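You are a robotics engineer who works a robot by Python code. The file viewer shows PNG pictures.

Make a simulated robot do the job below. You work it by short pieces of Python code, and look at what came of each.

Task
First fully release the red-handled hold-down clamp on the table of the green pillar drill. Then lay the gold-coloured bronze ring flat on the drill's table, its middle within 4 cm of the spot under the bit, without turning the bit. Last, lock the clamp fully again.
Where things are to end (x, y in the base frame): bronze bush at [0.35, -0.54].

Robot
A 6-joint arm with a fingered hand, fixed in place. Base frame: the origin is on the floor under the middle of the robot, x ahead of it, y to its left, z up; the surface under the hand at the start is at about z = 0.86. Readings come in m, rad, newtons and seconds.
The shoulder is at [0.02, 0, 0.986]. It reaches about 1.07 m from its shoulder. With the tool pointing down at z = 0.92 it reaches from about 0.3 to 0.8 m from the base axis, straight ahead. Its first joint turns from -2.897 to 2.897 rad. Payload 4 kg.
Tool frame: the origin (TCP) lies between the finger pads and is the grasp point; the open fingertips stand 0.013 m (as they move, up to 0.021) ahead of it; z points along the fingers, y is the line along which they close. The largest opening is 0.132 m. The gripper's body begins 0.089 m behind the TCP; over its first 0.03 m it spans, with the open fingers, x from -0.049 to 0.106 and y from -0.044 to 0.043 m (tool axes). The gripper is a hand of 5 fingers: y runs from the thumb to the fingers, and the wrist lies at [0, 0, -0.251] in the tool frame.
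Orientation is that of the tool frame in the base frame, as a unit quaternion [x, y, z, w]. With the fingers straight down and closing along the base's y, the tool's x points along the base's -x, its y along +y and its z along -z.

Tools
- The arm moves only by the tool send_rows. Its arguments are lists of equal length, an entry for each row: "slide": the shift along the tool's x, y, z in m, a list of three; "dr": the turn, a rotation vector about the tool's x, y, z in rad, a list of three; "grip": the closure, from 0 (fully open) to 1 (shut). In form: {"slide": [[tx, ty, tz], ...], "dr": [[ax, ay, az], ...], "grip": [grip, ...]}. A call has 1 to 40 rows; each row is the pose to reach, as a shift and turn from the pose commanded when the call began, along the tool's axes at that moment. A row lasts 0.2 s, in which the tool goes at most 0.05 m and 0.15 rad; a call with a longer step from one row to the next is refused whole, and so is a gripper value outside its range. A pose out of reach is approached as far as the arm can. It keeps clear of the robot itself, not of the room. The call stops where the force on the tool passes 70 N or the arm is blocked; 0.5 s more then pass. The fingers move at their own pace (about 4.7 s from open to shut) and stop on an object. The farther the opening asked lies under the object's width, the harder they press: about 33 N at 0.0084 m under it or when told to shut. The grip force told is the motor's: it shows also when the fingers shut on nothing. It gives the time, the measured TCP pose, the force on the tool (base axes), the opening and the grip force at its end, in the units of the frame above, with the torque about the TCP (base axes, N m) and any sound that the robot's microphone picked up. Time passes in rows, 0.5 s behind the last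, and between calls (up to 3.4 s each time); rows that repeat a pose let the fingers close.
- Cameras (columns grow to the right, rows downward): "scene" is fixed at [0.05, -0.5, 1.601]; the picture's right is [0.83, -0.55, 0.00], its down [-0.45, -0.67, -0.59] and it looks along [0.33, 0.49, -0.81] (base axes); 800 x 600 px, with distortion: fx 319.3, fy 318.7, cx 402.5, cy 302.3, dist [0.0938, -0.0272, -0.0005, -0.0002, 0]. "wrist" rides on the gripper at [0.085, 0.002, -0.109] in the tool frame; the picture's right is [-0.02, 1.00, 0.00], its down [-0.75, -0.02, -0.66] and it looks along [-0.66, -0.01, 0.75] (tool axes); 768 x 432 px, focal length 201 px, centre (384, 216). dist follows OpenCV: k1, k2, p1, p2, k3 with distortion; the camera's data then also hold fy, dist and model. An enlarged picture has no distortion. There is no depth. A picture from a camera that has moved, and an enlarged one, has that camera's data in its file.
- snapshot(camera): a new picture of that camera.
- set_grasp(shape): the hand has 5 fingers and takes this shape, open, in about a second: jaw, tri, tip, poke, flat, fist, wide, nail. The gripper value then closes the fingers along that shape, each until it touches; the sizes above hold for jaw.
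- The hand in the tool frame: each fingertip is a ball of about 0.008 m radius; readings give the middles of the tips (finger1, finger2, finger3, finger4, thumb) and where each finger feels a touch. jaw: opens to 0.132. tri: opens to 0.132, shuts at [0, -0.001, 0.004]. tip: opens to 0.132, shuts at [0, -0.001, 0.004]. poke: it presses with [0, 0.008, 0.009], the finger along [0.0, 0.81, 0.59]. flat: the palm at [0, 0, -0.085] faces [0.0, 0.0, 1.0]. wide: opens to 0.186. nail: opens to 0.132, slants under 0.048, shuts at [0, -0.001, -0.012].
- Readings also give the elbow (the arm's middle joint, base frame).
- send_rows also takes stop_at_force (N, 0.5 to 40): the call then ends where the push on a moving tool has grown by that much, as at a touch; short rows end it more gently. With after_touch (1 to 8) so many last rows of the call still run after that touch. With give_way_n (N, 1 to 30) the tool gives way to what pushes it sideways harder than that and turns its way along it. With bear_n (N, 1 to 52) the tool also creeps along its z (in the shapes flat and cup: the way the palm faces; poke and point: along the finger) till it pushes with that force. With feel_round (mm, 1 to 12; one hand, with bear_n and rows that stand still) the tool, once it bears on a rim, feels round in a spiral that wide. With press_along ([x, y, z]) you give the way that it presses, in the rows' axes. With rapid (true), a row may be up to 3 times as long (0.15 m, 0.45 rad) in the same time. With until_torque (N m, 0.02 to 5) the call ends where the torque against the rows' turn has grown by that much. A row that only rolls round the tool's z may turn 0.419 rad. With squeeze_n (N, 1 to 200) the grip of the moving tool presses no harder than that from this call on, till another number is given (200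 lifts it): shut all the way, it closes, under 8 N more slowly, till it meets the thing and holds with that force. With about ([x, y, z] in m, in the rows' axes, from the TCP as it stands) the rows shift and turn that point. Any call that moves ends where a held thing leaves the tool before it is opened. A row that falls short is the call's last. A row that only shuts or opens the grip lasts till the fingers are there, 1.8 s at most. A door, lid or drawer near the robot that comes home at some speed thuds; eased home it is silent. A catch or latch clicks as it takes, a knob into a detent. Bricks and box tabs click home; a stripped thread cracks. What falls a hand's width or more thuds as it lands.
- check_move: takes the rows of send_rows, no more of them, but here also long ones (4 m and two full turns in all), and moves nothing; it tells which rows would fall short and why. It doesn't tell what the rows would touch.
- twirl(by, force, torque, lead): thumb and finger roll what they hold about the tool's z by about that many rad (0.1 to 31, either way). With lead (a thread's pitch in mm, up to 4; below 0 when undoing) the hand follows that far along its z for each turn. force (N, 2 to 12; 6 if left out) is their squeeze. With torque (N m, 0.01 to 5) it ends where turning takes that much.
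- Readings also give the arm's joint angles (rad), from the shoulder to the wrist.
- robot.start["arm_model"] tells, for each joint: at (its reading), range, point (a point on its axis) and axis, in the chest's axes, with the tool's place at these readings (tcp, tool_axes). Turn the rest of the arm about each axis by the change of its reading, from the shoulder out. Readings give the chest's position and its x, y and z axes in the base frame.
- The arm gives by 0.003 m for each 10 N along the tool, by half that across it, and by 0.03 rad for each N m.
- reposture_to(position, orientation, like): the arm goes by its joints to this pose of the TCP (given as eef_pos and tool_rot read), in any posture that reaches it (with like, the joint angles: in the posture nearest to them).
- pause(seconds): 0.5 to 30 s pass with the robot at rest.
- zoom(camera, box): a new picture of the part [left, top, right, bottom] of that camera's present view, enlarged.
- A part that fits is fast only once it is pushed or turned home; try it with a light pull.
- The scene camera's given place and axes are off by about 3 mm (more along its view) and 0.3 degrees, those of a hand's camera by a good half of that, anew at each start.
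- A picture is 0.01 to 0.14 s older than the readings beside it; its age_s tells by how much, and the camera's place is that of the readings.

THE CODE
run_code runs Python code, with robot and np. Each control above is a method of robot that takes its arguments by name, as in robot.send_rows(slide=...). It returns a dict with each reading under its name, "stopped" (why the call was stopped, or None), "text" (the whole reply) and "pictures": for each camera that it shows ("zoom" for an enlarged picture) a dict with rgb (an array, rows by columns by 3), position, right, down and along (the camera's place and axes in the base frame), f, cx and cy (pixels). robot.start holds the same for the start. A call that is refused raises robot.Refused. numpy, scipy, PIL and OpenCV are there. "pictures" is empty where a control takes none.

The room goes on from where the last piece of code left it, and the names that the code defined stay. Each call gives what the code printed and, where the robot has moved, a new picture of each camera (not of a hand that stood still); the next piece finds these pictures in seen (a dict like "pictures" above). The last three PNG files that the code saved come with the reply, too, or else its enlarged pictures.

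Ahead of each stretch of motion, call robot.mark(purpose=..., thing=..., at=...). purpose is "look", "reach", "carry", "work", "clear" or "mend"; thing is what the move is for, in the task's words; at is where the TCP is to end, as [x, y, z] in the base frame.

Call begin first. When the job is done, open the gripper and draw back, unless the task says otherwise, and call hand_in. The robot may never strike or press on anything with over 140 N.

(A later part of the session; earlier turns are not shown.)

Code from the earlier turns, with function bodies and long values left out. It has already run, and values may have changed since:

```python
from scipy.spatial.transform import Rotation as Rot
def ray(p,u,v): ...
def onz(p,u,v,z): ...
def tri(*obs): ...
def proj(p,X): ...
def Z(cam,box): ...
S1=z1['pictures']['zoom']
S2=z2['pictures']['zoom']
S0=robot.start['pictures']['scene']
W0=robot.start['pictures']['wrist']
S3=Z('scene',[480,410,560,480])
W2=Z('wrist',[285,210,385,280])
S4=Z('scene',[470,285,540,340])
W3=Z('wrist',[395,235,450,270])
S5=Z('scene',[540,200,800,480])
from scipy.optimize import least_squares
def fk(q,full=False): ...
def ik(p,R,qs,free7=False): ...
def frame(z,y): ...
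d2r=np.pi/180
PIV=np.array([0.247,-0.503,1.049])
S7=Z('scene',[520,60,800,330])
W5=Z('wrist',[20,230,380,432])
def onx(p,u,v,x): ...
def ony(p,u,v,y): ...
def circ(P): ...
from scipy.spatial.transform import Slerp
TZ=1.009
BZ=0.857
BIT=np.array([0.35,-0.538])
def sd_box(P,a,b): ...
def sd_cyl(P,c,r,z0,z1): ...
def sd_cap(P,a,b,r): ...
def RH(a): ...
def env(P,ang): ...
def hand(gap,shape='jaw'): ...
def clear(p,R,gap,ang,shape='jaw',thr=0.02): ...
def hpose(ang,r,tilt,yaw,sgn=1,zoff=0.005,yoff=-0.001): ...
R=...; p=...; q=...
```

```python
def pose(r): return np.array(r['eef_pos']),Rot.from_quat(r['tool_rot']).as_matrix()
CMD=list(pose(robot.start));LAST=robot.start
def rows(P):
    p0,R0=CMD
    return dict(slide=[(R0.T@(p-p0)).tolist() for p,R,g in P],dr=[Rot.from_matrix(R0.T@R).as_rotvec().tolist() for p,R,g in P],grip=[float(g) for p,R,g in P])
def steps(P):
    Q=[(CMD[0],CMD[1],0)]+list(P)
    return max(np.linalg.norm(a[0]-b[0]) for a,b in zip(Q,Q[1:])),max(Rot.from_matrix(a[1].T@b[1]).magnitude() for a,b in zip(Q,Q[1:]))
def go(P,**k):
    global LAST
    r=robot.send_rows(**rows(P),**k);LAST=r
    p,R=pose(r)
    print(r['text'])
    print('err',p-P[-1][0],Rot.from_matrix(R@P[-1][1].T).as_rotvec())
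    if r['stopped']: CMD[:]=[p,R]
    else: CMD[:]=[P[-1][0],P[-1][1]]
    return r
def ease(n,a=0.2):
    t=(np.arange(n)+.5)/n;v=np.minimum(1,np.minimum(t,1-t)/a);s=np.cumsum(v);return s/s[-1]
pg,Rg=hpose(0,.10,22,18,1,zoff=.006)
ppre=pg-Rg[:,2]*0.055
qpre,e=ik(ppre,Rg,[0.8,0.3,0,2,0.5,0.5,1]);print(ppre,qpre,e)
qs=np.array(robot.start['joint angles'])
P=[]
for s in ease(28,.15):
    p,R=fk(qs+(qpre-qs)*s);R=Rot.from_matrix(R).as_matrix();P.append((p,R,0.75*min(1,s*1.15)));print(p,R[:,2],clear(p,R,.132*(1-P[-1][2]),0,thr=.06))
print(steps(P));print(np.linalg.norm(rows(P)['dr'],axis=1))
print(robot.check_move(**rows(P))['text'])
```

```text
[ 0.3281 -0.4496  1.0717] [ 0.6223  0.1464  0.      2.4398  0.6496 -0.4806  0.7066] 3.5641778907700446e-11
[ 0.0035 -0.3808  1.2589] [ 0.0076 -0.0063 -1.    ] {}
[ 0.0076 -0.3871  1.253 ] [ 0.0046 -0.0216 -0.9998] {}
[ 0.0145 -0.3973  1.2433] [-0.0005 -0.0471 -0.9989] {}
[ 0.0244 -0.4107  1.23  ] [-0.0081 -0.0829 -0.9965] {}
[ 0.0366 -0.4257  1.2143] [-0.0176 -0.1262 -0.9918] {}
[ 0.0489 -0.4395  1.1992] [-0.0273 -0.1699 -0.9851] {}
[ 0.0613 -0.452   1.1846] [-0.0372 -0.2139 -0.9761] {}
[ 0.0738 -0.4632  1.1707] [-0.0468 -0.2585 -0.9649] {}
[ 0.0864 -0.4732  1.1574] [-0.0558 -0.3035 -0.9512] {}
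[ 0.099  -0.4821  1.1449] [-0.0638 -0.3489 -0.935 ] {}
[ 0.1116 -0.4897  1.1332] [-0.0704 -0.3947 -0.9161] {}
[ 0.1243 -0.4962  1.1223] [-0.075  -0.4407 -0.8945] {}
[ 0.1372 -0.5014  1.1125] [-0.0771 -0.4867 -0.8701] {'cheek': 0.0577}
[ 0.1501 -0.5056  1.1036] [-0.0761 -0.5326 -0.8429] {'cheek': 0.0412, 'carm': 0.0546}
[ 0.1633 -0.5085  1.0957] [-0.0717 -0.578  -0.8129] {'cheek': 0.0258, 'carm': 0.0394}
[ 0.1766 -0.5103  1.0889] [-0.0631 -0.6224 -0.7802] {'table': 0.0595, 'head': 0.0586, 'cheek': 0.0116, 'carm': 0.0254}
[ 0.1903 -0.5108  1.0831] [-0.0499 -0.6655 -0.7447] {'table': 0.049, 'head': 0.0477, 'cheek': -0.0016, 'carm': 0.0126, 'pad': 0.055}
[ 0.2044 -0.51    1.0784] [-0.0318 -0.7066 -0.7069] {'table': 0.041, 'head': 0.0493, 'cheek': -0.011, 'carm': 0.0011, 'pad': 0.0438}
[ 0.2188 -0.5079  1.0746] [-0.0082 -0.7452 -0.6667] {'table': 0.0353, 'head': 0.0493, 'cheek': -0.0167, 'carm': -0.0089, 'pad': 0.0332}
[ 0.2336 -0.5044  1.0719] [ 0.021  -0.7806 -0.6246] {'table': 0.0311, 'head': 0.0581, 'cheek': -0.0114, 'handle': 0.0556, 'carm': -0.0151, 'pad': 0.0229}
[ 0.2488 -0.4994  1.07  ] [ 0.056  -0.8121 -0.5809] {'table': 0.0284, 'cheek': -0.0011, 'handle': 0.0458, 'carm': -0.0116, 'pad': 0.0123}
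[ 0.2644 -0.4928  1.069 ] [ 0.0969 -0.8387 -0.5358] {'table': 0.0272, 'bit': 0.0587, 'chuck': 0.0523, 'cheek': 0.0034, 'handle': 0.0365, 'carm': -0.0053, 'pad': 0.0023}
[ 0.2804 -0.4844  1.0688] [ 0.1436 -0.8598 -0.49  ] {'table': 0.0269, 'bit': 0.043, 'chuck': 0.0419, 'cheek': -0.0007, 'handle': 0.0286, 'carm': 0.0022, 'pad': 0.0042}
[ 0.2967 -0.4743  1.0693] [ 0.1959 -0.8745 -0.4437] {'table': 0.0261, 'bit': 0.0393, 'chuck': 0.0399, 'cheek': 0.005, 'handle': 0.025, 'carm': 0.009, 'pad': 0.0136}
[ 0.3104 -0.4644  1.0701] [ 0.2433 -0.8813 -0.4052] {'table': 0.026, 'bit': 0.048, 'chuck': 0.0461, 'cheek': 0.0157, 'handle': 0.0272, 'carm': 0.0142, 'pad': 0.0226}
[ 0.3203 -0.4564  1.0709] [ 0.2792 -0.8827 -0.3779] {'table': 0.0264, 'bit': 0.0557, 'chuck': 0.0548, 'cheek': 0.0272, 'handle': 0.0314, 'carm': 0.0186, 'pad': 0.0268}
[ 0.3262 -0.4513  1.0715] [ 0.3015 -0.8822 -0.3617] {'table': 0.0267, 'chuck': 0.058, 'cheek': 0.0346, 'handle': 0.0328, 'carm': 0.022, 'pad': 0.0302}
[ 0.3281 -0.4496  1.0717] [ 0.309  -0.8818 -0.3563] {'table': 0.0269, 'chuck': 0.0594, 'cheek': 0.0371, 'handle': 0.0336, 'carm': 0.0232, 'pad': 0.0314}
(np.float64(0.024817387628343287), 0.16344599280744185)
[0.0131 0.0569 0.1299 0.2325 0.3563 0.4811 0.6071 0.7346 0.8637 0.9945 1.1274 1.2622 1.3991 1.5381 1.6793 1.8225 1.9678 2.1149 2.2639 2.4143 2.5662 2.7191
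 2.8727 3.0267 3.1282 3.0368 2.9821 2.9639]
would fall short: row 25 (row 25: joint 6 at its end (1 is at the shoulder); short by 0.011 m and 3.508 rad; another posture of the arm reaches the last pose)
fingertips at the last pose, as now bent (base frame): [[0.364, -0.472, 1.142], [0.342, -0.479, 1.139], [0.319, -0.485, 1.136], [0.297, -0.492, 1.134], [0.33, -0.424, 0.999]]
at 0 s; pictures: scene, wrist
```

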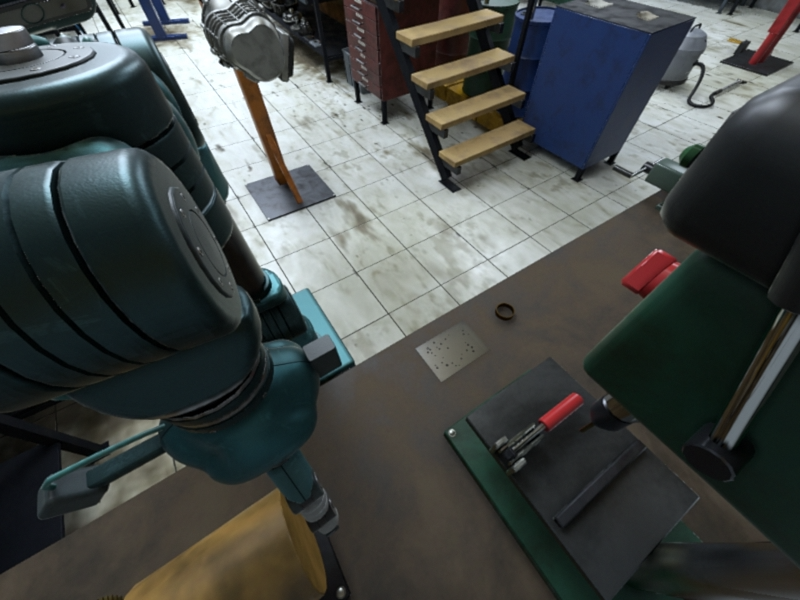

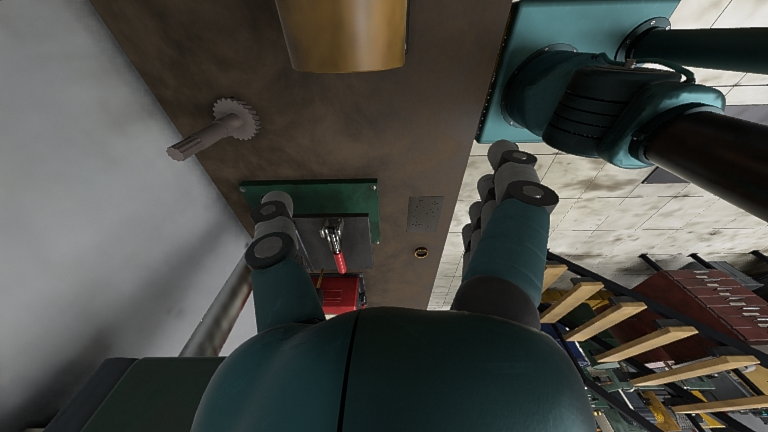

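```python
def rows(P):
    p0,R0=CMD;dr=[];prev=np.zeros(3)
    for p,R,g in P:
        v=Rot.from_matrix(R0.T@R).as_rotvec();n=np.linalg.norm(v)
        if n>1e-6:
            w=v-2*np.pi*v/n
            if np.linalg.norm(w-prev)<np.linalg.norm(v-prev): v=w
        dr.append(v.tolist());prev=v
    return dict(slide=[(R0.T@(p-p0)).tolist() for p,R,g in P],dr=dr,grip=[float(g) for p,R,g in P])
def bez(pts,s):
    pts=[np.array(p,float) for p in pts]
    while len(pts)>1: pts=[a*(1-s)+b*s for a,b in zip(pts,pts[1:])]
    return pts[0]
def show(P,ang=0,shape='jaw',thr=.04,q=None):
    q=np.array(LAST['joint angles']) if q is None else q
    for i,(p,R,g) in enumerate(P):
        q,e=ik(p,R,q);print(i,p.round(3),q.round(2),round(e,4),clear(p,R,.132*(1-g),ang if np.isscalar(ang) else ang[i],shape,thr))
    print(steps(P),np.linalg.norm(np.diff(np.r_[[[0,0,0]],rows(P)['dr']],axis=0),axis=1).max())
    return q
v=np.array(rows(P)['dr'][-1]);print(v)
P=[]
for s in ease(27,.15):
    R=CMD[1]@Rot.from_rotvec(v*s).as_matrix()
    p=bez([CMD[0],[0.13,-0.42,1.22],ppre+[-0.04,0.03,0.04],ppre],s)
    P.append((p,R,0.75*min(1,s*1.15)))
show(P)
print(robot.check_move(**rows(P))['text'])
```

```text
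[ 0.4197  1.8371 -2.7325]
0 [ 0.003 -0.379  1.261] [ 1.6  -0.03  0.    1.51  0.09  1.65  3.  ] 0.0029 {}
1 [ 0.01  -0.381  1.259] [ 1.59 -0.03  0.    1.52  0.06  1.64  3.  ] 0.0105 {}
2 [ 0.02  -0.384  1.255] [ 1.58 -0.04  0.    1.54 -0.01  1.61  3.  ] 0.0238 {}
3 [ 0.035 -0.389  1.25 ] [ 1.56 -0.03  0.    1.54 -0.09  1.59  3.  ] 0.0433 {}
4 [ 0.052 -0.393  1.243] [ 1.54 -0.02  0.    1.53 -0.2   1.59  3.  ] 0.0667 {}
5 [ 0.07  -0.397  1.235] [ 1.52 -0.    0.    1.49 -0.31  1.61  3.  ] 0.0903 {}
6 [ 0.088 -0.4    1.227] [ 1.49  0.03  0.    1.44 -0.42  1.64  3.  ] 0.1132 {}
7 [ 0.105 -0.404  1.218] [ 1.46  0.08  0.    1.36 -0.54  1.7   3.  ] 0.1346 {'cover': 0.0344}
8 [ 0.123 -0.407  1.209] [ 1.41  0.13  0.    1.27 -0.65  1.76  3.  ] 0.154 {'cover': 0.0356}
9 [ 0.14 -0.41  1.2 ] [ 1.35  0.2   0.    1.17 -0.76  1.83  3.  ] 0.1709 {}
10 [ 0.157 -0.412  1.19 ] [ 1.29  0.26  0.    1.08 -0.86  1.91  3.  ] 0.1852 {}
11 [ 0.174 -0.415  1.181] [ 1.22  0.33  0.    0.99 -0.95  1.97  3.  ] 0.1969 {}
12 [ 0.19  -0.417  1.171] [ 1.17  0.37  0.    0.93 -1.06  2.01  3.  ] 0.2065 {}
13 [ 0.206 -0.42   1.161] [ 1.14  0.4   0.    0.9  -1.17  2.01  3.  ] 0.215 {'button': 0.0362}
14 [ 0.221 -0.422  1.151] [ 1.11  0.43  0.    0.87 -1.29  2.01  3.  ] 0.2224 {}
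15 [ 0.236 -0.424  1.142] [ 1.08  0.47  0.    0.84 -1.42  2.01  3.  ] 0.2286 {}
16 [ 0.25  -0.426  1.132] [ 1.04  0.5   0.    0.81 -1.47  2.01  3.  ] 0.2346 {}
17 [ 0.263 -0.429  1.123] [ 0.99  0.54  0.    0.79 -1.47  2.01  3.  ] 0.2439 {}
18 [ 0.275 -0.431  1.114] [ 0.95  0.58  0.    0.74 -1.47  2.01  2.94] 0.2563 {}
19 [ 0.287 -0.434  1.106] [ 0.94  0.63  0.    0.63 -1.47  2.01  2.78] 0.2678 {}
20 [ 0.297 -0.436  1.098] [ 0.93  0.71  0.    0.5  -1.47  2.01  2.61] 0.2771 {}
21 [ 0.307 -0.439  1.09 ] [ 0.94  0.95  0.    0.03 -1.47  2.01  2.35] 0.2834 {'cheek': 0.0335}
22 [ 0.315 -0.442  1.083] [ 0.92  0.96  0.    0.03 -1.47  2.01  2.22] 0.2862 {'table': 0.0395, 'cheek': 0.0301, 'carm': 0.0349}
23 [ 0.322 -0.445  1.078] [ 0.9   0.96  0.    0.03 -1.47  2.01  2.11] 0.2888 {'table': 0.0336, 'cheek': 0.0313, 'carm': 0.0292, 'pad': 0.0373}
24 [ 0.325 -0.448  1.074] [ 0.89  0.97  0.    0.03 -1.47  2.01  2.03] 0.2907 {'table': 0.0297, 'cheek': 0.034, 'handle': 0.0378, 'carm': 0.0257, 'pad': 0.0338}
25 [ 0.327 -0.449  1.072] [ 0.89  0.97  0.    0.03 -1.47  2.01  1.98] 0.2918 {'table': 0.0276, 'cheek': 0.0363, 'handle': 0.0346, 'carm': 0.0238, 'pad': 0.032}
26 [ 0.328 -0.45   1.072] [ 0.88  0.97  0.    0.03 -1.47  2.01  1.96] 0.2922 {'table': 0.0269, 'cheek': 0.0371, 'handle': 0.0336, 'carm': 0.0232, 'pad': 0.0314}
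(np.float64(0.019871385807665114), 0.1446279316625168) 0.14462793166251695
would fall short: row 3, 4, 5, 6, 7, 8, 9, 10, 11, 12, 13, 14, 15, 16, 17, 18, 19, 20, 21, 22, 23, 24, 25, 26, 27 (row 3: joint 6 at its end (1 is at the shoulder); short by 0.012 m and 0.105 rad; another posture of the arm reaches the last pose)
fingertips at the last pose, as now bent (base frame): [[0.364, -0.472, 1.142], [0.342, -0.479, 1.139], [0.319, -0.485, 1.136], [0.297, -0.492, 1.134], [0.33, -0.424, 0.999]]
at 0 s; pictures: scene, wrist
```

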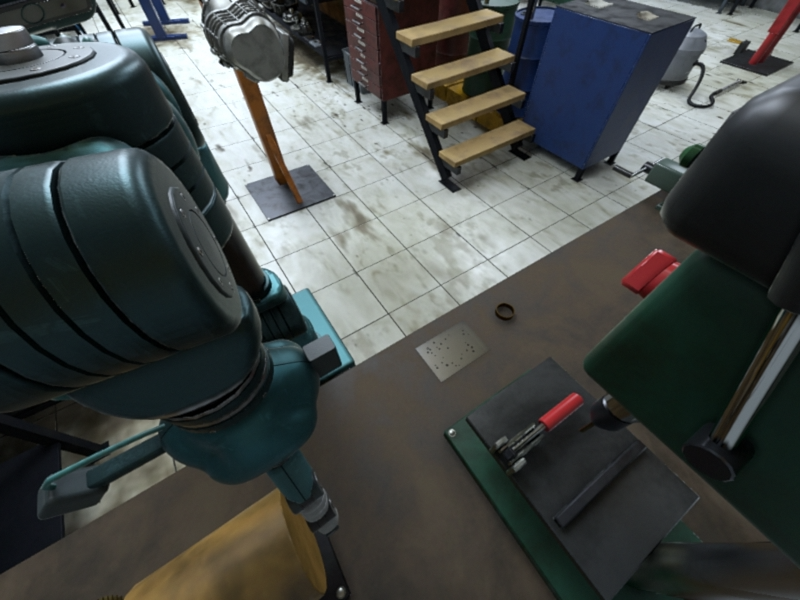

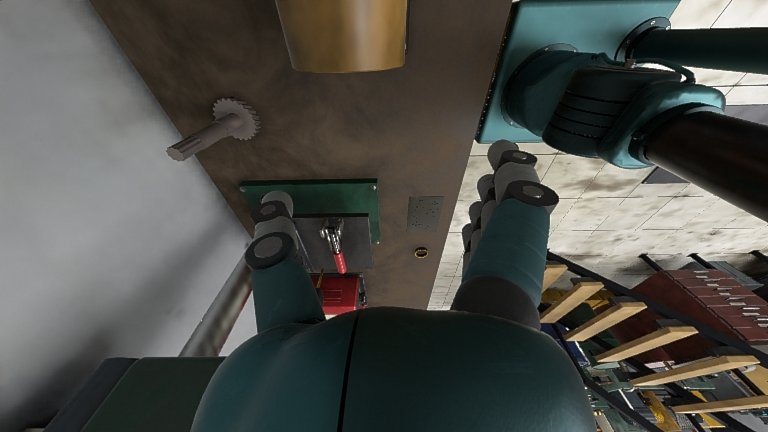

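```python
def jpath(pts,Rend,qa,qb,ss,gf):
    P=[];x=np.array(qa)[[0,1,3]]
    E0=Rot.from_matrix(CMD[1]@fk(qa)[1].T).as_rotvec()
    for s in ss:
        p=bez(pts,s) if not callable(pts) else pts(s);q=qa+(qb-qa)*s
        def f(x):
            q[[0,1,3]]=x;return fk(q)[0]-p
        x=least_squares(f,x).x;q[[0,1,3]]=x
        R=(Rot.from_rotvec(E0*(1-s))*Rot.from_matrix(fk(q)[1])).as_matrix()
        P.append((p,R,gf(s)))
    if abs(ss[-1]-1)<1e-6: P[-1]=(P[-1][0],Rend,P[-1][2])
    return P
P=jpath([CMD[0],[0.10,-0.46,1.20],ppre+[-0.05,0.02,0.035],ppre],Rg,qs,qpre,ease(30,.13),lambda s:.75*min(1,s*1.15))
show(P)
print(robot.check_move(**rows(P))['text'])
```

```text
0 [ 0.003 -0.38   1.261] [ 1.6  -0.03  0.    1.52  0.1   1.65  3.  ] 0.0 {}
1 [ 0.007 -0.383  1.258] [ 1.59 -0.04  0.    1.53  0.1   1.62  2.97] 0.0 {}
2 [ 0.015 -0.389  1.254] [ 1.57 -0.05  0.    1.56  0.08  1.56  2.94] 0.0 {}
3 [ 0.026 -0.396  1.247] [ 1.52 -0.07  0.    1.6   0.15  1.49  2.82] 0.0 {}
4 [ 0.039 -0.403  1.239] [ 1.47 -0.08  0.    1.64  0.17  1.41  2.74] 0.0 {}
5 [ 0.052 -0.409  1.231] [ 1.43 -0.1   0.    1.68  0.19  1.33  2.65] 0.0 {}
6 [ 0.066 -0.415  1.223] [ 1.38 -0.11  0.    1.73  0.21  1.24  2.56] 0.0 {}
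7 [ 0.08  -0.419  1.215] [ 1.33 -0.12  0.    1.77  0.23  1.16  2.48] 0.0 {}
8 [ 0.095 -0.423  1.207] [ 1.28 -0.13  0.    1.82  0.25  1.08  2.39] 0.0 {}
9 [ 0.109 -0.427  1.198] [ 1.23 -0.14  0.    1.86  0.27  1.    2.3 ] 0.0 {}
10 [ 0.124 -0.43   1.19 ] [ 1.18 -0.14  0.    1.9   0.29  0.92  2.21] 0.0 {}
11 [ 0.139 -0.432  1.182] [ 1.13 -0.15  0.    1.95  0.31  0.83  2.12] 0.0 {}
12 [ 0.154 -0.434  1.173] [ 1.08 -0.15  0.    1.99  0.33  0.75  2.03] 0.0 {}
13 [ 0.168 -0.436  1.165] [ 1.03 -0.14  0.    2.03  0.35  0.67  1.95] 0.0 {}
14 [ 0.183 -0.437  1.157] [ 0.98 -0.14  0.    2.07  0.37  0.59  1.86] 0.0 {}
15 [ 0.197 -0.438  1.149] [ 0.94 -0.13  0.    2.11  0.4   0.51  1.77] 0.0 {}
16 [ 0.211 -0.439  1.141] [ 0.89 -0.12  0.    2.14  0.42  0.42  1.68] 0.0 {}
17 [ 0.225 -0.44   1.133] [ 0.85 -0.11  0.    2.18  0.44  0.34  1.59] 0.0 {}
18 [ 0.239 -0.44   1.125] [ 0.81 -0.09  0.    2.21  0.46  0.26  1.51] 0.0 {}
19 [ 0.251 -0.441  1.118] [ 0.77 -0.07  0.    2.24  0.48  0.18  1.42] 0.0 {}
20 [ 0.264 -0.441  1.111] [ 0.74 -0.05  0.    2.27  0.5   0.1   1.33] 0.0 {'cheek': 0.0373}
21 [ 0.275 -0.442  1.104] [ 0.71 -0.03  0.    2.3   0.52  0.01  1.24] 0.0 {'cheek': 0.0302}
22 [ 0.286 -0.442  1.098] [ 0.69 -0.    0.    2.33  0.54 -0.07  1.15] 0.0 {'cheek': 0.026, 'carm': 0.0352}
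23 [ 0.296 -0.443  1.092] [ 0.67  0.02  0.    2.35  0.56 -0.15  1.06] 0.0 {'cheek': 0.0223, 'carm': 0.0313}
24 [ 0.306 -0.444  1.086] [ 0.65  0.05  0.    2.38  0.59 -0.23  0.98] 0.0 {'cheek': 0.0203, 'carm': 0.028}
25 [ 0.314 -0.446  1.081] [ 0.64  0.08  0.    2.4   0.61 -0.31  0.89] 0.0 {'table': 0.0377, 'cheek': 0.0231, 'carm': 0.0256, 'pad': 0.0348}
26 [ 0.321 -0.447  1.077] [ 0.63  0.11  0.    2.42  0.63 -0.39  0.81] 0.0 {'table': 0.0326, 'cheek': 0.0285, 'handle': 0.0396, 'carm': 0.0241, 'pad': 0.0322}
27 [ 0.325 -0.448  1.074] [ 0.62  0.13  0.    2.43  0.64 -0.44  0.75] 0.0 {'table': 0.0293, 'cheek': 0.0332, 'handle': 0.036, 'carm': 0.0235, 'pad': 0.0317}
28 [ 0.327 -0.449  1.072] [ 0.62  0.14  0.    2.44  0.65 -0.47  0.72] 0.0 {'table': 0.0275, 'cheek': 0.0361, 'handle': 0.0341, 'carm': 0.0233, 'pad': 0.0315}
29 [ 0.328 -0.45   1.072] [ 0.62  0.15  0.    2.44  0.65 -0.48  0.71] 0.0 {'table': 0.0269, 'cheek': 0.0371, 'handle': 0.0336, 'carm': 0.0232, 'pad': 0.0314}
(np.float64(0.017227365145110158), 0.1374811261315311) 0.1522097150901059
every row is in reach
fingertips at the last pose, as now bent (base frame): [[0.364, -0.472, 1.142], [0.342, -0.479, 1.139], [0.319, -0.485, 1.136], [0.297, -0.492, 1.134], [0.33, -0.424, 0.999]]
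at 0 s; pictures: scene, wrist
```

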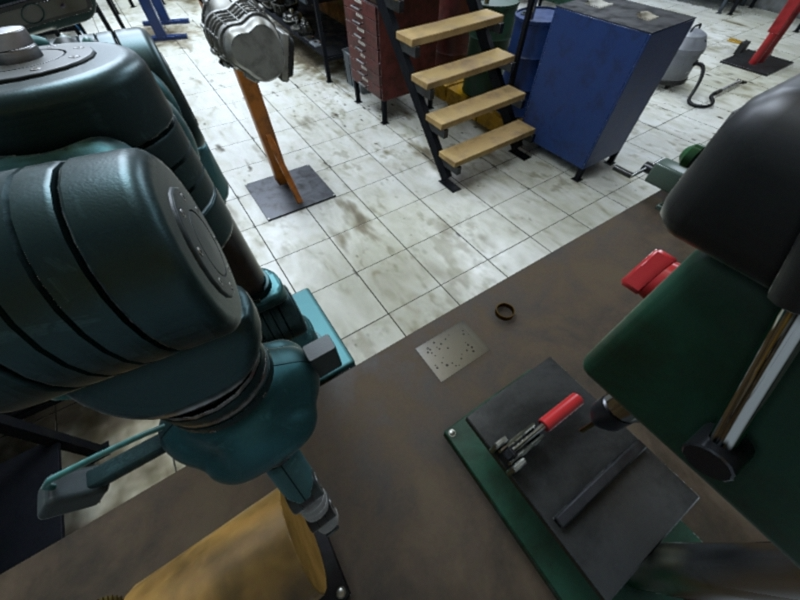

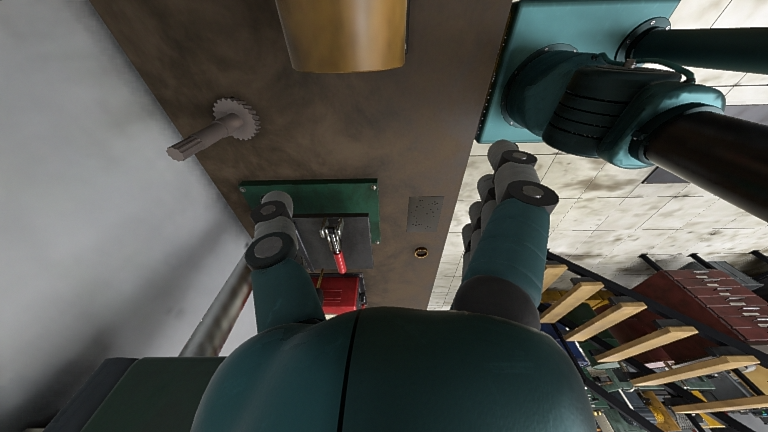

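```python
P=jpath([CMD[0],[0.10,-0.45,1.20],ppre+[-0.045,0.025,0.035],ppre],Rg,qs,qpre,ease(31,.13),lambda s:.75*min(1,s*1.15))
robot.mark(purpose='reach',thing='red-handled hold-down clamp',at=pg.tolist())
r=go(P)
W6=robot.snapshot(camera='wrist')['pictures']['wrist']
W7=Z('wrist',[250,60,570,300])
S8=Z('scene',[460,350,640,485])
```

```text
time_s: 6.5
eef_pos: [0.3292, -0.4493, 1.0712]
tool_rot: [0.819, 0.087, 0.129, 0.552]
wrist_force: [0.4, -0.5, 0.4]
torque: [0.01, 0.02, -0.02]
finger_gap: 0.0337
finger_force: 0.0
shape: jaw
fingertips: [[0.0351, 0.0238, 0.0055], [0.0119, 0.0238, 0.0046], [-0.0116, 0.0234, 0.0047], [-0.0354, 0.0236, 0.005], [0.0, -0.0257, 0.0031]]
joint angles: [0.618, 0.15, 0.0, 2.438, 0.653, -0.476, 0.712]
elbow: [0.1088, -0.0594, 1.429]
joints allow a turn about the tool's z of: [2.269, -3.665]
chest position: [0.0001, -0.0002, 0.9849]
chest axes: [[1.0, 0.0, 0.0], [0.0, 1.0, 0.0], [0.0, 0.0, 1.0]]
err [ 0.0011  0.0003 -0.0005] [ 0.0007  0.0007 -0.0015]
at 7 s; pictures: scene, wrist, 022_zoom.png, 023_zoom.png
```

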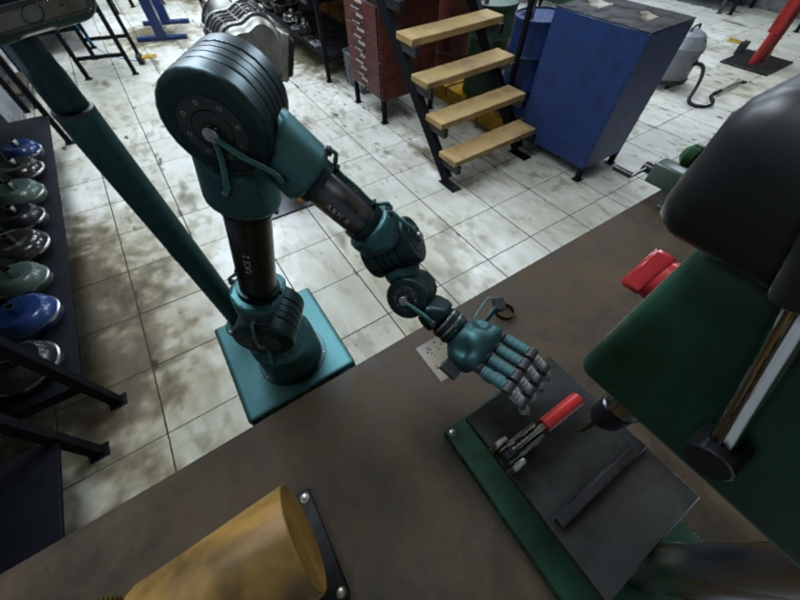

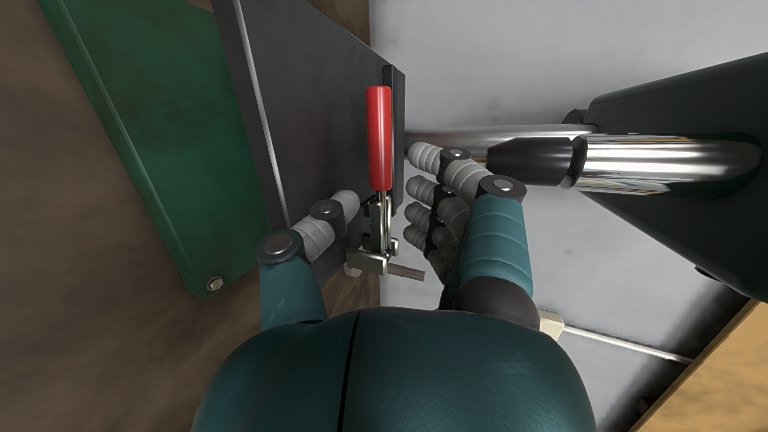

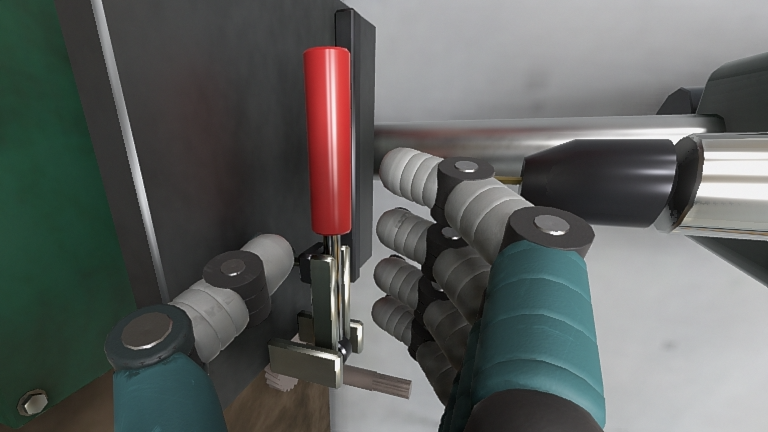

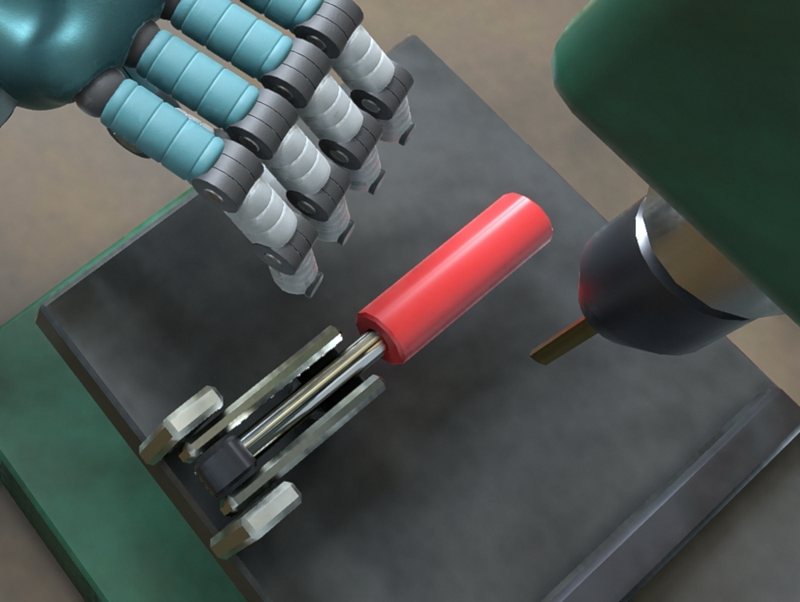

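```python
pc,Rc=pose(LAST)
def intool(pic,u,v,x):
    o,d=ray(pic,u,v);o=Rc.T@(o-pc);d=Rc.T@d;return o+d*(x-o[0])/d[0]
print('thumb tip',intool(W7,269,257,0),'dip',intool(W7,232,267,.009),'pip',intool(W7,148,331,.011),'pip edge',intool(W7,106,345,.011),'dip edge',intool(W7,203,272,.009))
print('f1 tip',intool(W7,405,172,.035),'dip',intool(W7,466,166,.044),'pip',intool(W7,549,225,.045),'edge',intool(W7,594,235,.045))
tips=np.array(LAST['fingertips'])@Rc.T+pc
print(proj(W7,tips));print(proj(S8,tips))
print('handle tip',tri((S1,547,146),(W2,431,378),(W7,327,51)),tri((W2,431,378),(W7,327,51)))
print('handle base',tri((S3,603,139),(W2,398,262),(W7,332,231)),tri((W2,398,262),(W7,332,231)))
print('chuck bottom',tri((S1,612,270),(W7,521,177)),ony(W7,521,177,-.538),ony(W7,572,140,-.538),ony(W7,660,140,-.538),ony(W7,655,226,-.538),ony(W7,524,159,-.538))
print('bolt',tri((S2,92,292),(W0,375,187),(W7,33,403)))
for u,v in ((105,0),(168,298)): print('table edge',ony(W7,u,v,-.421),ony(W7,u,v,-.423))
W8=Z('wrist',[320,170,440,290])
```

```text
thumb tip [ 0.     -0.0264  0.0012] dip [ 0.009  -0.035  -0.0159] pip [ 0.011  -0.0509 -0.0454] pip edge [ 0.011  -0.0601 -0.05  ] dip edge [ 0.009  -0.0441 -0.0182]
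f1 tip [ 0.035   0.022  -0.0023] dip [ 0.044   0.0346 -0.0192] pip [ 0.045   0.0425 -0.0495] edge [ 0.045   0.0493 -0.0532]
[[407.1668 161.372 ]
 [400.993  223.2865]
 [394.7015 272.0718]
 [390.8174 311.7961]
 [271.436  254.0034]]
[[396.2207 134.3721]
 [363.6386 182.0298]
 [331.0922 233.7978]
 [298.4801 288.3183]
 [269.9303 208.6038]]
handle tip (array([ 0.4082, -0.5022,  1.0483]), [0.0026, 0.0019, 0.0028]) (array([ 0.4074, -0.5035,  1.0474]), [0.0018, 0.0018])
handle base (array([ 0.3249, -0.5022,  1.0477]), [0.0023, 0.0026, 0.0017]) (array([ 0.3241, -0.5041,  1.0468]), [0.0016, 0.0016])
chuck bottom (array([ 0.3468, -0.5345,  1.1328]), [0.004, 0.004]) [ 0.3498 -0.538   1.1352] [ 0.3671 -0.538   1.1539] [ 0.3668 -0.538   1.187 ] [ 0.3293 -0.538   1.195 ] [ 0.3584 -0.538   1.1351]
bolt (array([ 0.2328, -0.4099,  0.8944]), [0.0027, 0.0027, 0.0023])
table edge [ 0.4101 -0.421   1.0128] [ 0.4109 -0.423   1.0104]
table edge [ 0.315  -0.421   1.0108] [ 0.3137 -0.423   1.0084]
at 7 s; pictures: 025_zoom.png
```

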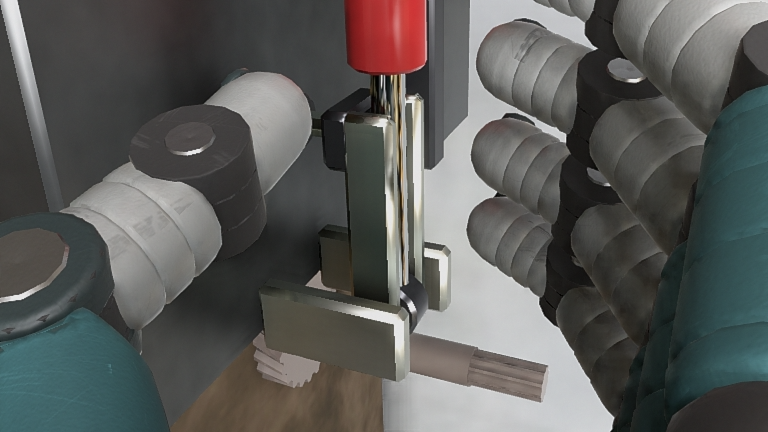

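```python
PIV=np.array([0.247,-0.503,1.0475]);TZ=1.0095;BIT=np.array([0.349,-0.538])
def hand(gap,shape='jaw'):
    S=[]
    def fing(pts,rs):
        for a,b,ra,rb in zip(pts,pts[1:],rs,rs[1:]):
            for s in np.linspace(0,1,5): S.append([*(np.array(a)*(1-s)+np.array(b)*s),ra*(1-s)+rb*s])
    y=gap/2+.0075
    for i,x in enumerate((.035,.012,-.012,-.035)):
        if shape=='jaw': fing([[x,y,.005],[x,y+.011,-.018],[x,y+.019,-.049],[x,.037,-.09]],[.008,.009,.011,.011]);S.append([x,y+.003,.013,.003])
        elif i==0: fing([[0,y,.005],[.009,y+.011,-.018],[.02,y+.019,-.049],[x,.037,-.09]],[.008,.009,.011,.011])
        else: fing([[x,.103,-.013],[x,.037,-.085]],[.008,.011])
    fing([[0,-y-.002,.003],[0,-y-.011,-.016],[0,-y-.027,-.045],[0,-.04,-.09]],[.0088,.0095,.0115,.012])
    for x in np.linspace(-.041,.041,7):
        for yy in np.linspace(-.035,.035,6):
            for zz in (-.095,-.11,-.128): S.append([x,yy,zz,.01])
    for x,zz in ((.09,-.108),(.098,-.118),(.075,-.125),(.09,-.135)):
        for yy in (-.02,0,.02): S.append([x,yy,zz,.01])
    S+= [[0,0,-.16,.04],[0,0,-.2,.045],[0,0,-.251,.06],[-.055,.02,-.135,.015]]
    return np.array(S)
def arc(ang):
    return hpose(ang,np.interp(ang,[0,25],[.105,.101]),np.interp(ang,[0,30,60,100],[30,17,15,5]),np.interp(ang,[0,45,100],[18,18,-15]),1,zoff=.004)
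q=np.array(LAST['joint angles'])
for ang in (0,10,20,25,30,35,40,45,50,60,70,80,90,100,110):
    p,R=arc(ang);q,e=ik(p,R,q);print(ang,q.round(2),round(e,4),clear(p,R,.025,ang))
pg,Rg=arc(0)
sl=Slerp([0,1],Rot.from_matrix([CMD[1],Rg]))
P=[(bez([CMD[0],pg-Rg[:,2]*.025,pg],s),sl(min(1,s*1.3)).as_matrix(),0.775) for s in ease(8,.3)]
show(P,thr=.02)
```

```text
0 [ 0.77  0.22  0.    2.26  0.41 -0.34  0.54] 0.0 {'table': 0.01, 'bit': 0.016, 'handle': 0.0017, 'carm': 0.0014, 'pad': 0.0079}
10 [ 0.8   0.21  0.    2.33  0.4  -0.55  0.67] 0.0 {'bit': 0.0118, 'handle': 0.0017, 'carm': 0.0008, 'pad': 0.0082}
20 [ 0.8   0.22  0.    2.39  0.46 -0.75  0.86] 0.0 {'bit': 0.0158, 'chuck': 0.0186, 'handle': 0.0017, 'carm': 0.0008, 'pad': 0.0087}
25 [ 0.78  0.24  0.    2.42  0.55 -0.85  1.01] 0.0 {'bit': 0.0175, 'chuck': 0.0104, 'handle': 0.0017, 'carm': 0.001, 'pad': 0.0091}
30 [ 0.75  0.28  0.    2.44  0.7  -0.93  1.22] 0.0 {'chuck': 0.0075, 'handle': 0.0017, 'carm': 0.0013, 'pad': 0.0095}
35 [ 0.75  0.29  0.    2.46  0.77 -0.98  1.36] 0.0 {'chuck': 0.0075, 'handle': 0.0017, 'carm': 0.0014, 'pad': 0.0096}
40 [ 0.74  0.31  0.    2.47  0.88 -1.03  1.55] 0.0 {'chuck': 0.0098, 'handle': 0.0017, 'carm': 0.0015, 'pad': 0.0097}
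45 [ 0.73  0.34  0.    2.49  1.04 -1.07  1.79] 0.0 {'chuck': 0.0146, 'handle': 0.0017, 'carm': 0.0015, 'pad': 0.0097}
50 [ 0.7   0.33  0.    2.49  1.09 -1.01  1.9 ] 0.0 {'chuck': 0.0198, 'handle': 0.0017, 'carm': 0.0016, 'pad': 0.0098}
60 [ 0.69  0.28  0.    2.48  1.07 -0.9   2.02] 0.0 {'handle': 0.0017, 'carm': 0.0026, 'pad': 0.0106}
70 [ 0.67  0.24  0.    2.46  1.06 -0.77  2.14] 0.0 {'handle': 0.0017, 'carm': 0.0039, 'pad': 0.0119}
80 [ 0.68  0.18  0.    2.44  0.99 -0.65  2.21] 0.0 {'handle': 0.0017, 'carm': 0.0048, 'pad': 0.0128}
90 [ 0.72  0.11  0.    2.42  0.87 -0.54  2.25] 0.0 {'handle': 0.0017, 'carm': 0.0054, 'pad': 0.0134}
100 [ 0.8   0.04  0.    2.4   0.7  -0.45  2.28] 0.0 {'handle': 0.0017, 'carm': 0.0056, 'pad': 0.0136}
110 [ 0.89  0.02  0.    2.45  0.6  -0.56  2.4 ] 0.0 {'handle': 0.0017, 'carm': 0.0056, 'pad': 0.0136}
0 [ 0.329 -0.452  1.071] [ 0.63  0.15  0.    2.43  0.64 -0.47  0.7 ] 0.0 {}
1 [ 0.332 -0.458  1.069] [ 0.65  0.15  0.    2.41  0.6  -0.45  0.67] 0.0 {}
2 [ 0.337 -0.468  1.065] [ 0.69  0.16  0.    2.37  0.54 -0.42  0.62] 0.0 {'table': 0.0193, 'carm': 0.0153}
3 [ 0.341 -0.477  1.062] [ 0.72  0.17  0.    2.33  0.49 -0.38  0.59] 0.0 {'table': 0.0163, 'handle': 0.0126, 'carm': 0.0108, 'pad': 0.0188}
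4 [ 0.345 -0.486  1.058] [ 0.74  0.18  0.    2.3   0.44 -0.35  0.56] 0.0 {'table': 0.0143, 'handle': 0.0072, 'carm': 0.0062, 'pad': 0.0142}
5 [ 0.348 -0.494  1.054] [ 0.76  0.2   0.    2.27  0.42 -0.33  0.54] 0.0 {'table': 0.0114, 'bit': 0.0163, 'handle': 0.0048, 'carm': 0.0022, 'pad': 0.0103}
6 [ 0.35  -0.499  1.051] [ 0.77  0.21  0.    2.26  0.41 -0.34  0.54] 0.0 {'table': 0.0088, 'bit': 0.0141, 'handle': 0.0042, 'carm': 0.0026, 'pad': 0.0099}
7 [ 0.351 -0.5    1.05 ] [ 0.77  0.22  0.    2.26  0.41 -0.34  0.54] 0.0 {'table': 0.0079, 'bit': 0.0138, 'handle': 0.0041, 'carm': 0.0033, 'pad': 0.0101}
(np.float64(0.011430920986165338), 0.03203192509542565) 0.032031925095425635
at 7 s; pictures: none, as the robot has not moved
```

```python
from scipy.interpolate import PchipInterpolator as PI
def arc(ang):
    return hpose(ang,PI([0,25,130],[.107,.102,.102])(ang),PI([0,30,60,100,130],[30,18,15,5,0])(ang),PI([0,38,100,130],[18,18,-15,-20])(ang),1,zoff=.004)
pg,Rg=arc(0)
sl=Slerp([0,1],Rot.from_matrix([CMD[1],Rg]))
P=[(bez([CMD[0],pg-Rg[:,2]*.025,pg],s),sl(min(1,s*1.3)).as_matrix(),0.778) for s in ease(9,.3)]
r=go(P,stop_at_force=6)
W9=Z('wrist',[290,60,520,280]);S9=Z('scene',[470,360,630,480])
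```

```text
time_s: 9.6
eef_pos: [0.353, -0.5001, 1.0507]
tool_rot: [0.855, 0.078, 0.135, 0.495]
wrist_force: [0.3, 0.3, -0.7]
torque: [-0.01, -0.01, 0.03]
finger_gap: 0.028
finger_force: 0.0
shape: jaw
fingertips: [[0.0356, 0.0227, 0.0063], [0.0116, 0.023, 0.0063], [-0.0115, 0.0234, 0.0062], [-0.0348, 0.0226, 0.0062], [-0.0005, -0.0238, 0.003]]
joint angles: [0.766, 0.223, 0.0, 2.257, 0.414, -0.34, 0.543]
elbow: [0.1226, -0.0962, 1.4195]
joints allow a turn about the tool's z of: [2.443, -3.491]
chest position: [0.0001, -0.0002, 0.9849]
chest axes: [[1.0, 0.0, 0.0], [0.0, 1.0, 0.0], [0.0, 0.0, 1.0]]
err [0.0002 0.0001 0.0004] [-0.0024  0.0003 -0.0011]
at 10 s; pictures: scene, wrist, 027_zoom.png, 028_zoom.png
```

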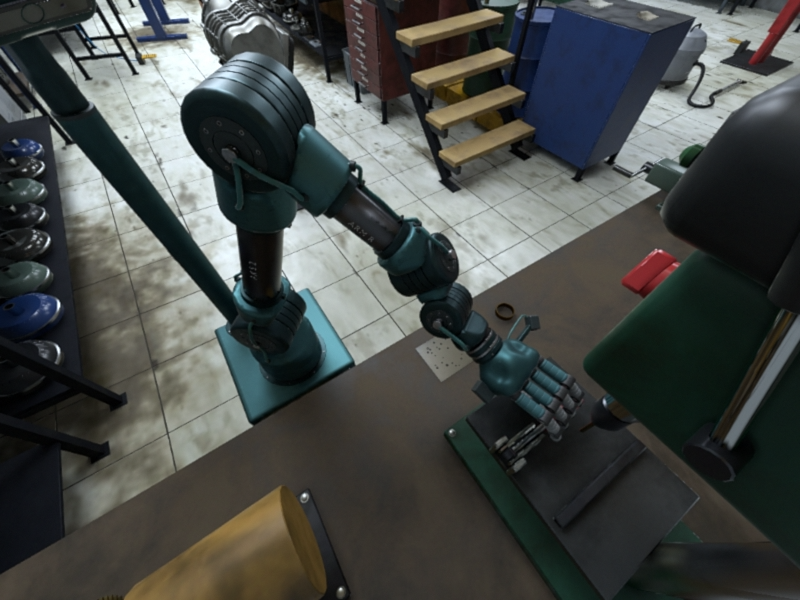

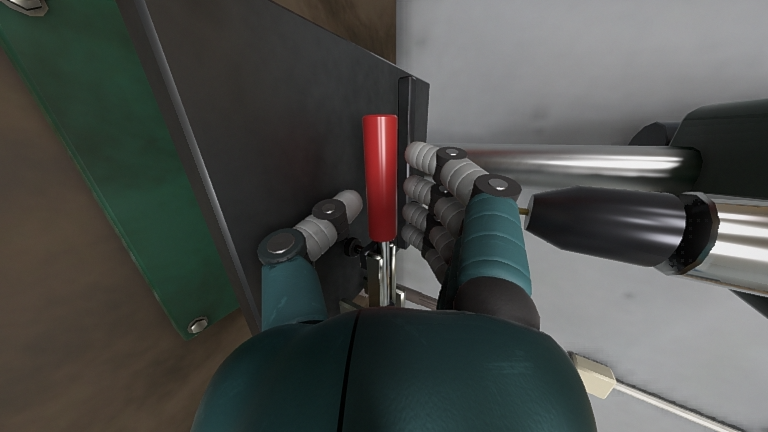

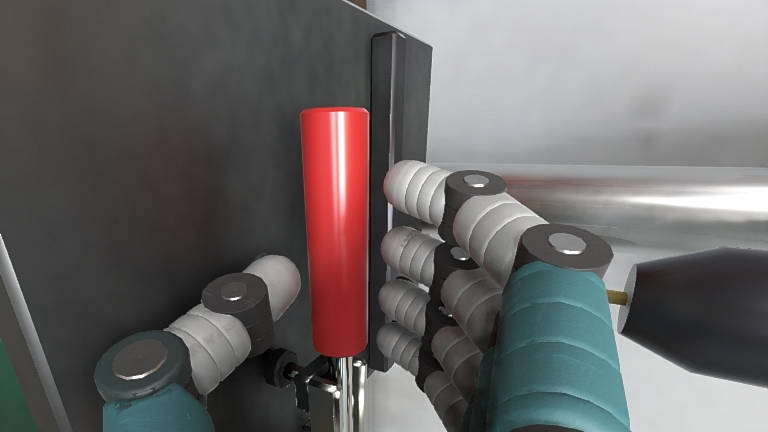

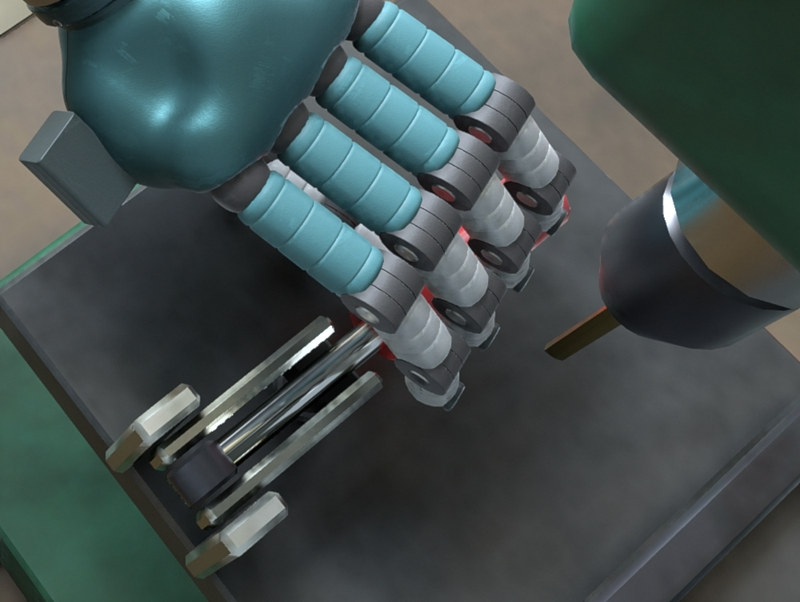

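```python
robot.mark(purpose='work',thing='red-handled hold-down clamp',at=arc(90)[0].tolist())
P=[(*arc(22*s),0.81) for s in ease(10,.2)]
r=go(P,stop_at_force=38)
W9=Z('wrist',[290,60,590,300]);S9=Z('scene',[470,360,630,480])
```

```text
time_s: 12.2
eef_pos: [0.3405, -0.493, 1.0803]
tool_rot: [0.776, -0.019, 0.281, 0.564]
wrist_force: [2.5, 18.8, -12.9]
torque: [0.57, 0.15, 0.24]
finger_gap: 0.0279
finger_force: 0.1
shape: jaw
fingertips: [[0.0354, 0.0209, 0.005], [0.0123, 0.021, 0.0052], [-0.0119, 0.0215, 0.0056], [-0.0356, 0.0216, 0.0049], [-0.0002, -0.0288, 0.0035]]
touch: [-, -, -, -, [-0.0014, -0.03, 0.0135]]
joint angles: [0.78, 0.234, 0.0, 2.416, 0.499, -0.791, 0.934]
elbow: [0.1231, -0.1045, 1.4194]
joints allow a turn about the tool's z of: [2.094, -3.84]
chest position: [0.0002, 0.0, 0.9849]
chest axes: [[1.0, 0.0, -0.0001], [0.0, 1.0, -0.0002], [0.0001, 0.0002, 1.0]]
err [ 0.0008  0.0068 -0.0071] [0.0219 0.003  0.0084]
at 13 s; pictures: scene, wrist, 031_zoom.png, 032_zoom.png
```

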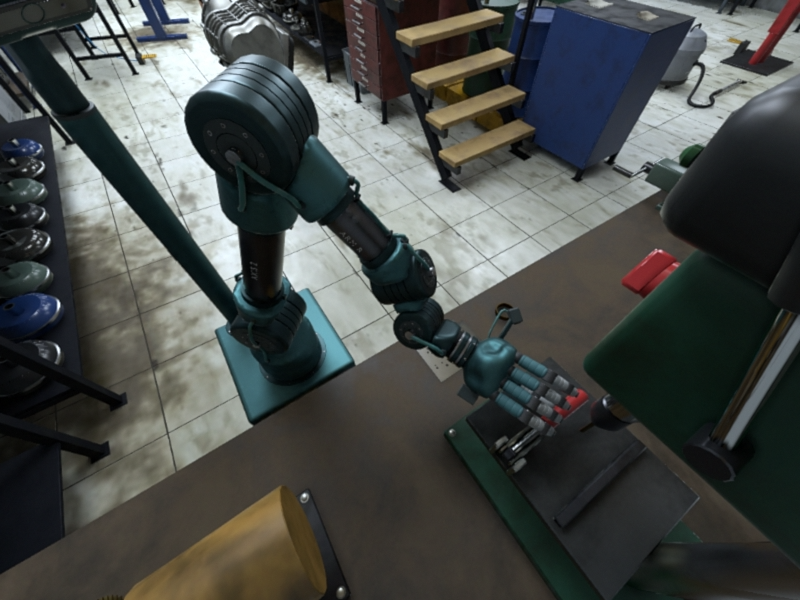

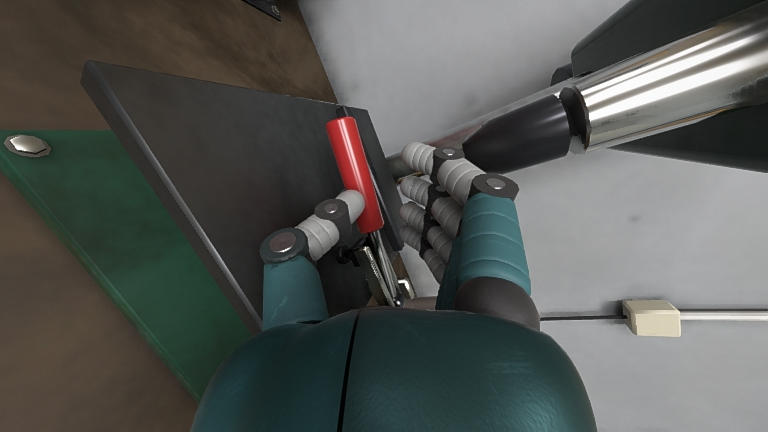

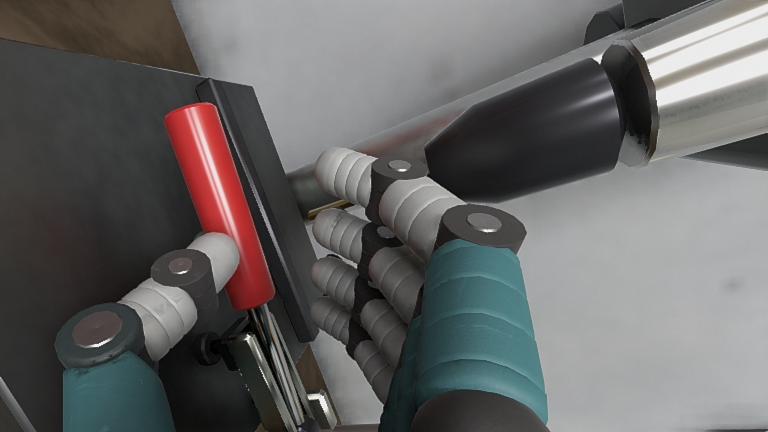

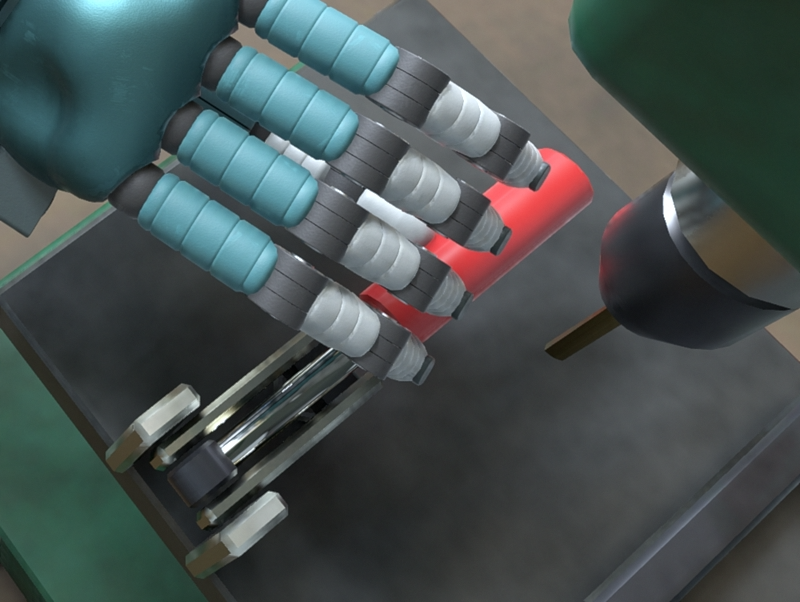

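```python
def hang(pic,u,v):
    X=ony(pic,u,v,PIV[1])-PIV;return round(np.degrees(np.arctan2(X[2],X[0])),1),round(np.hypot(X[0],X[2]),4)
print(hang(W9,190,112),hang(W9,253,300),hang(W9,239,338))
print(tri((W9,190,112),(S9,569,176)))
pc,Rc=pose(LAST);print(np.array(LAST['fingertips'])@Rc.T+pc, Rc.T@np.array(LAST['wrist_force']))
W10=Z('wrist',[310,190,450,315])
```

```text
(np.float64(4.7), np.float64(0.16)) (np.float64(3.8), np.float64(0.0787)) (np.float64(-10.3), np.float64(0.0624))
(array([ 0.4085, -0.5007,  1.064 ]), [0.0033, 0.0033])
[[ 0.3651 -0.4948  1.1136]
 [ 0.3457 -0.5017  1.103 ]
 [ 0.3254 -0.5092  1.0923]
 [ 0.3051 -0.5154  1.0817]
 [ 0.3518 -0.4857  1.0546]] [  1.6053 -18.8462 -12.9748]
at 13 s; pictures: 034_zoom.png
```

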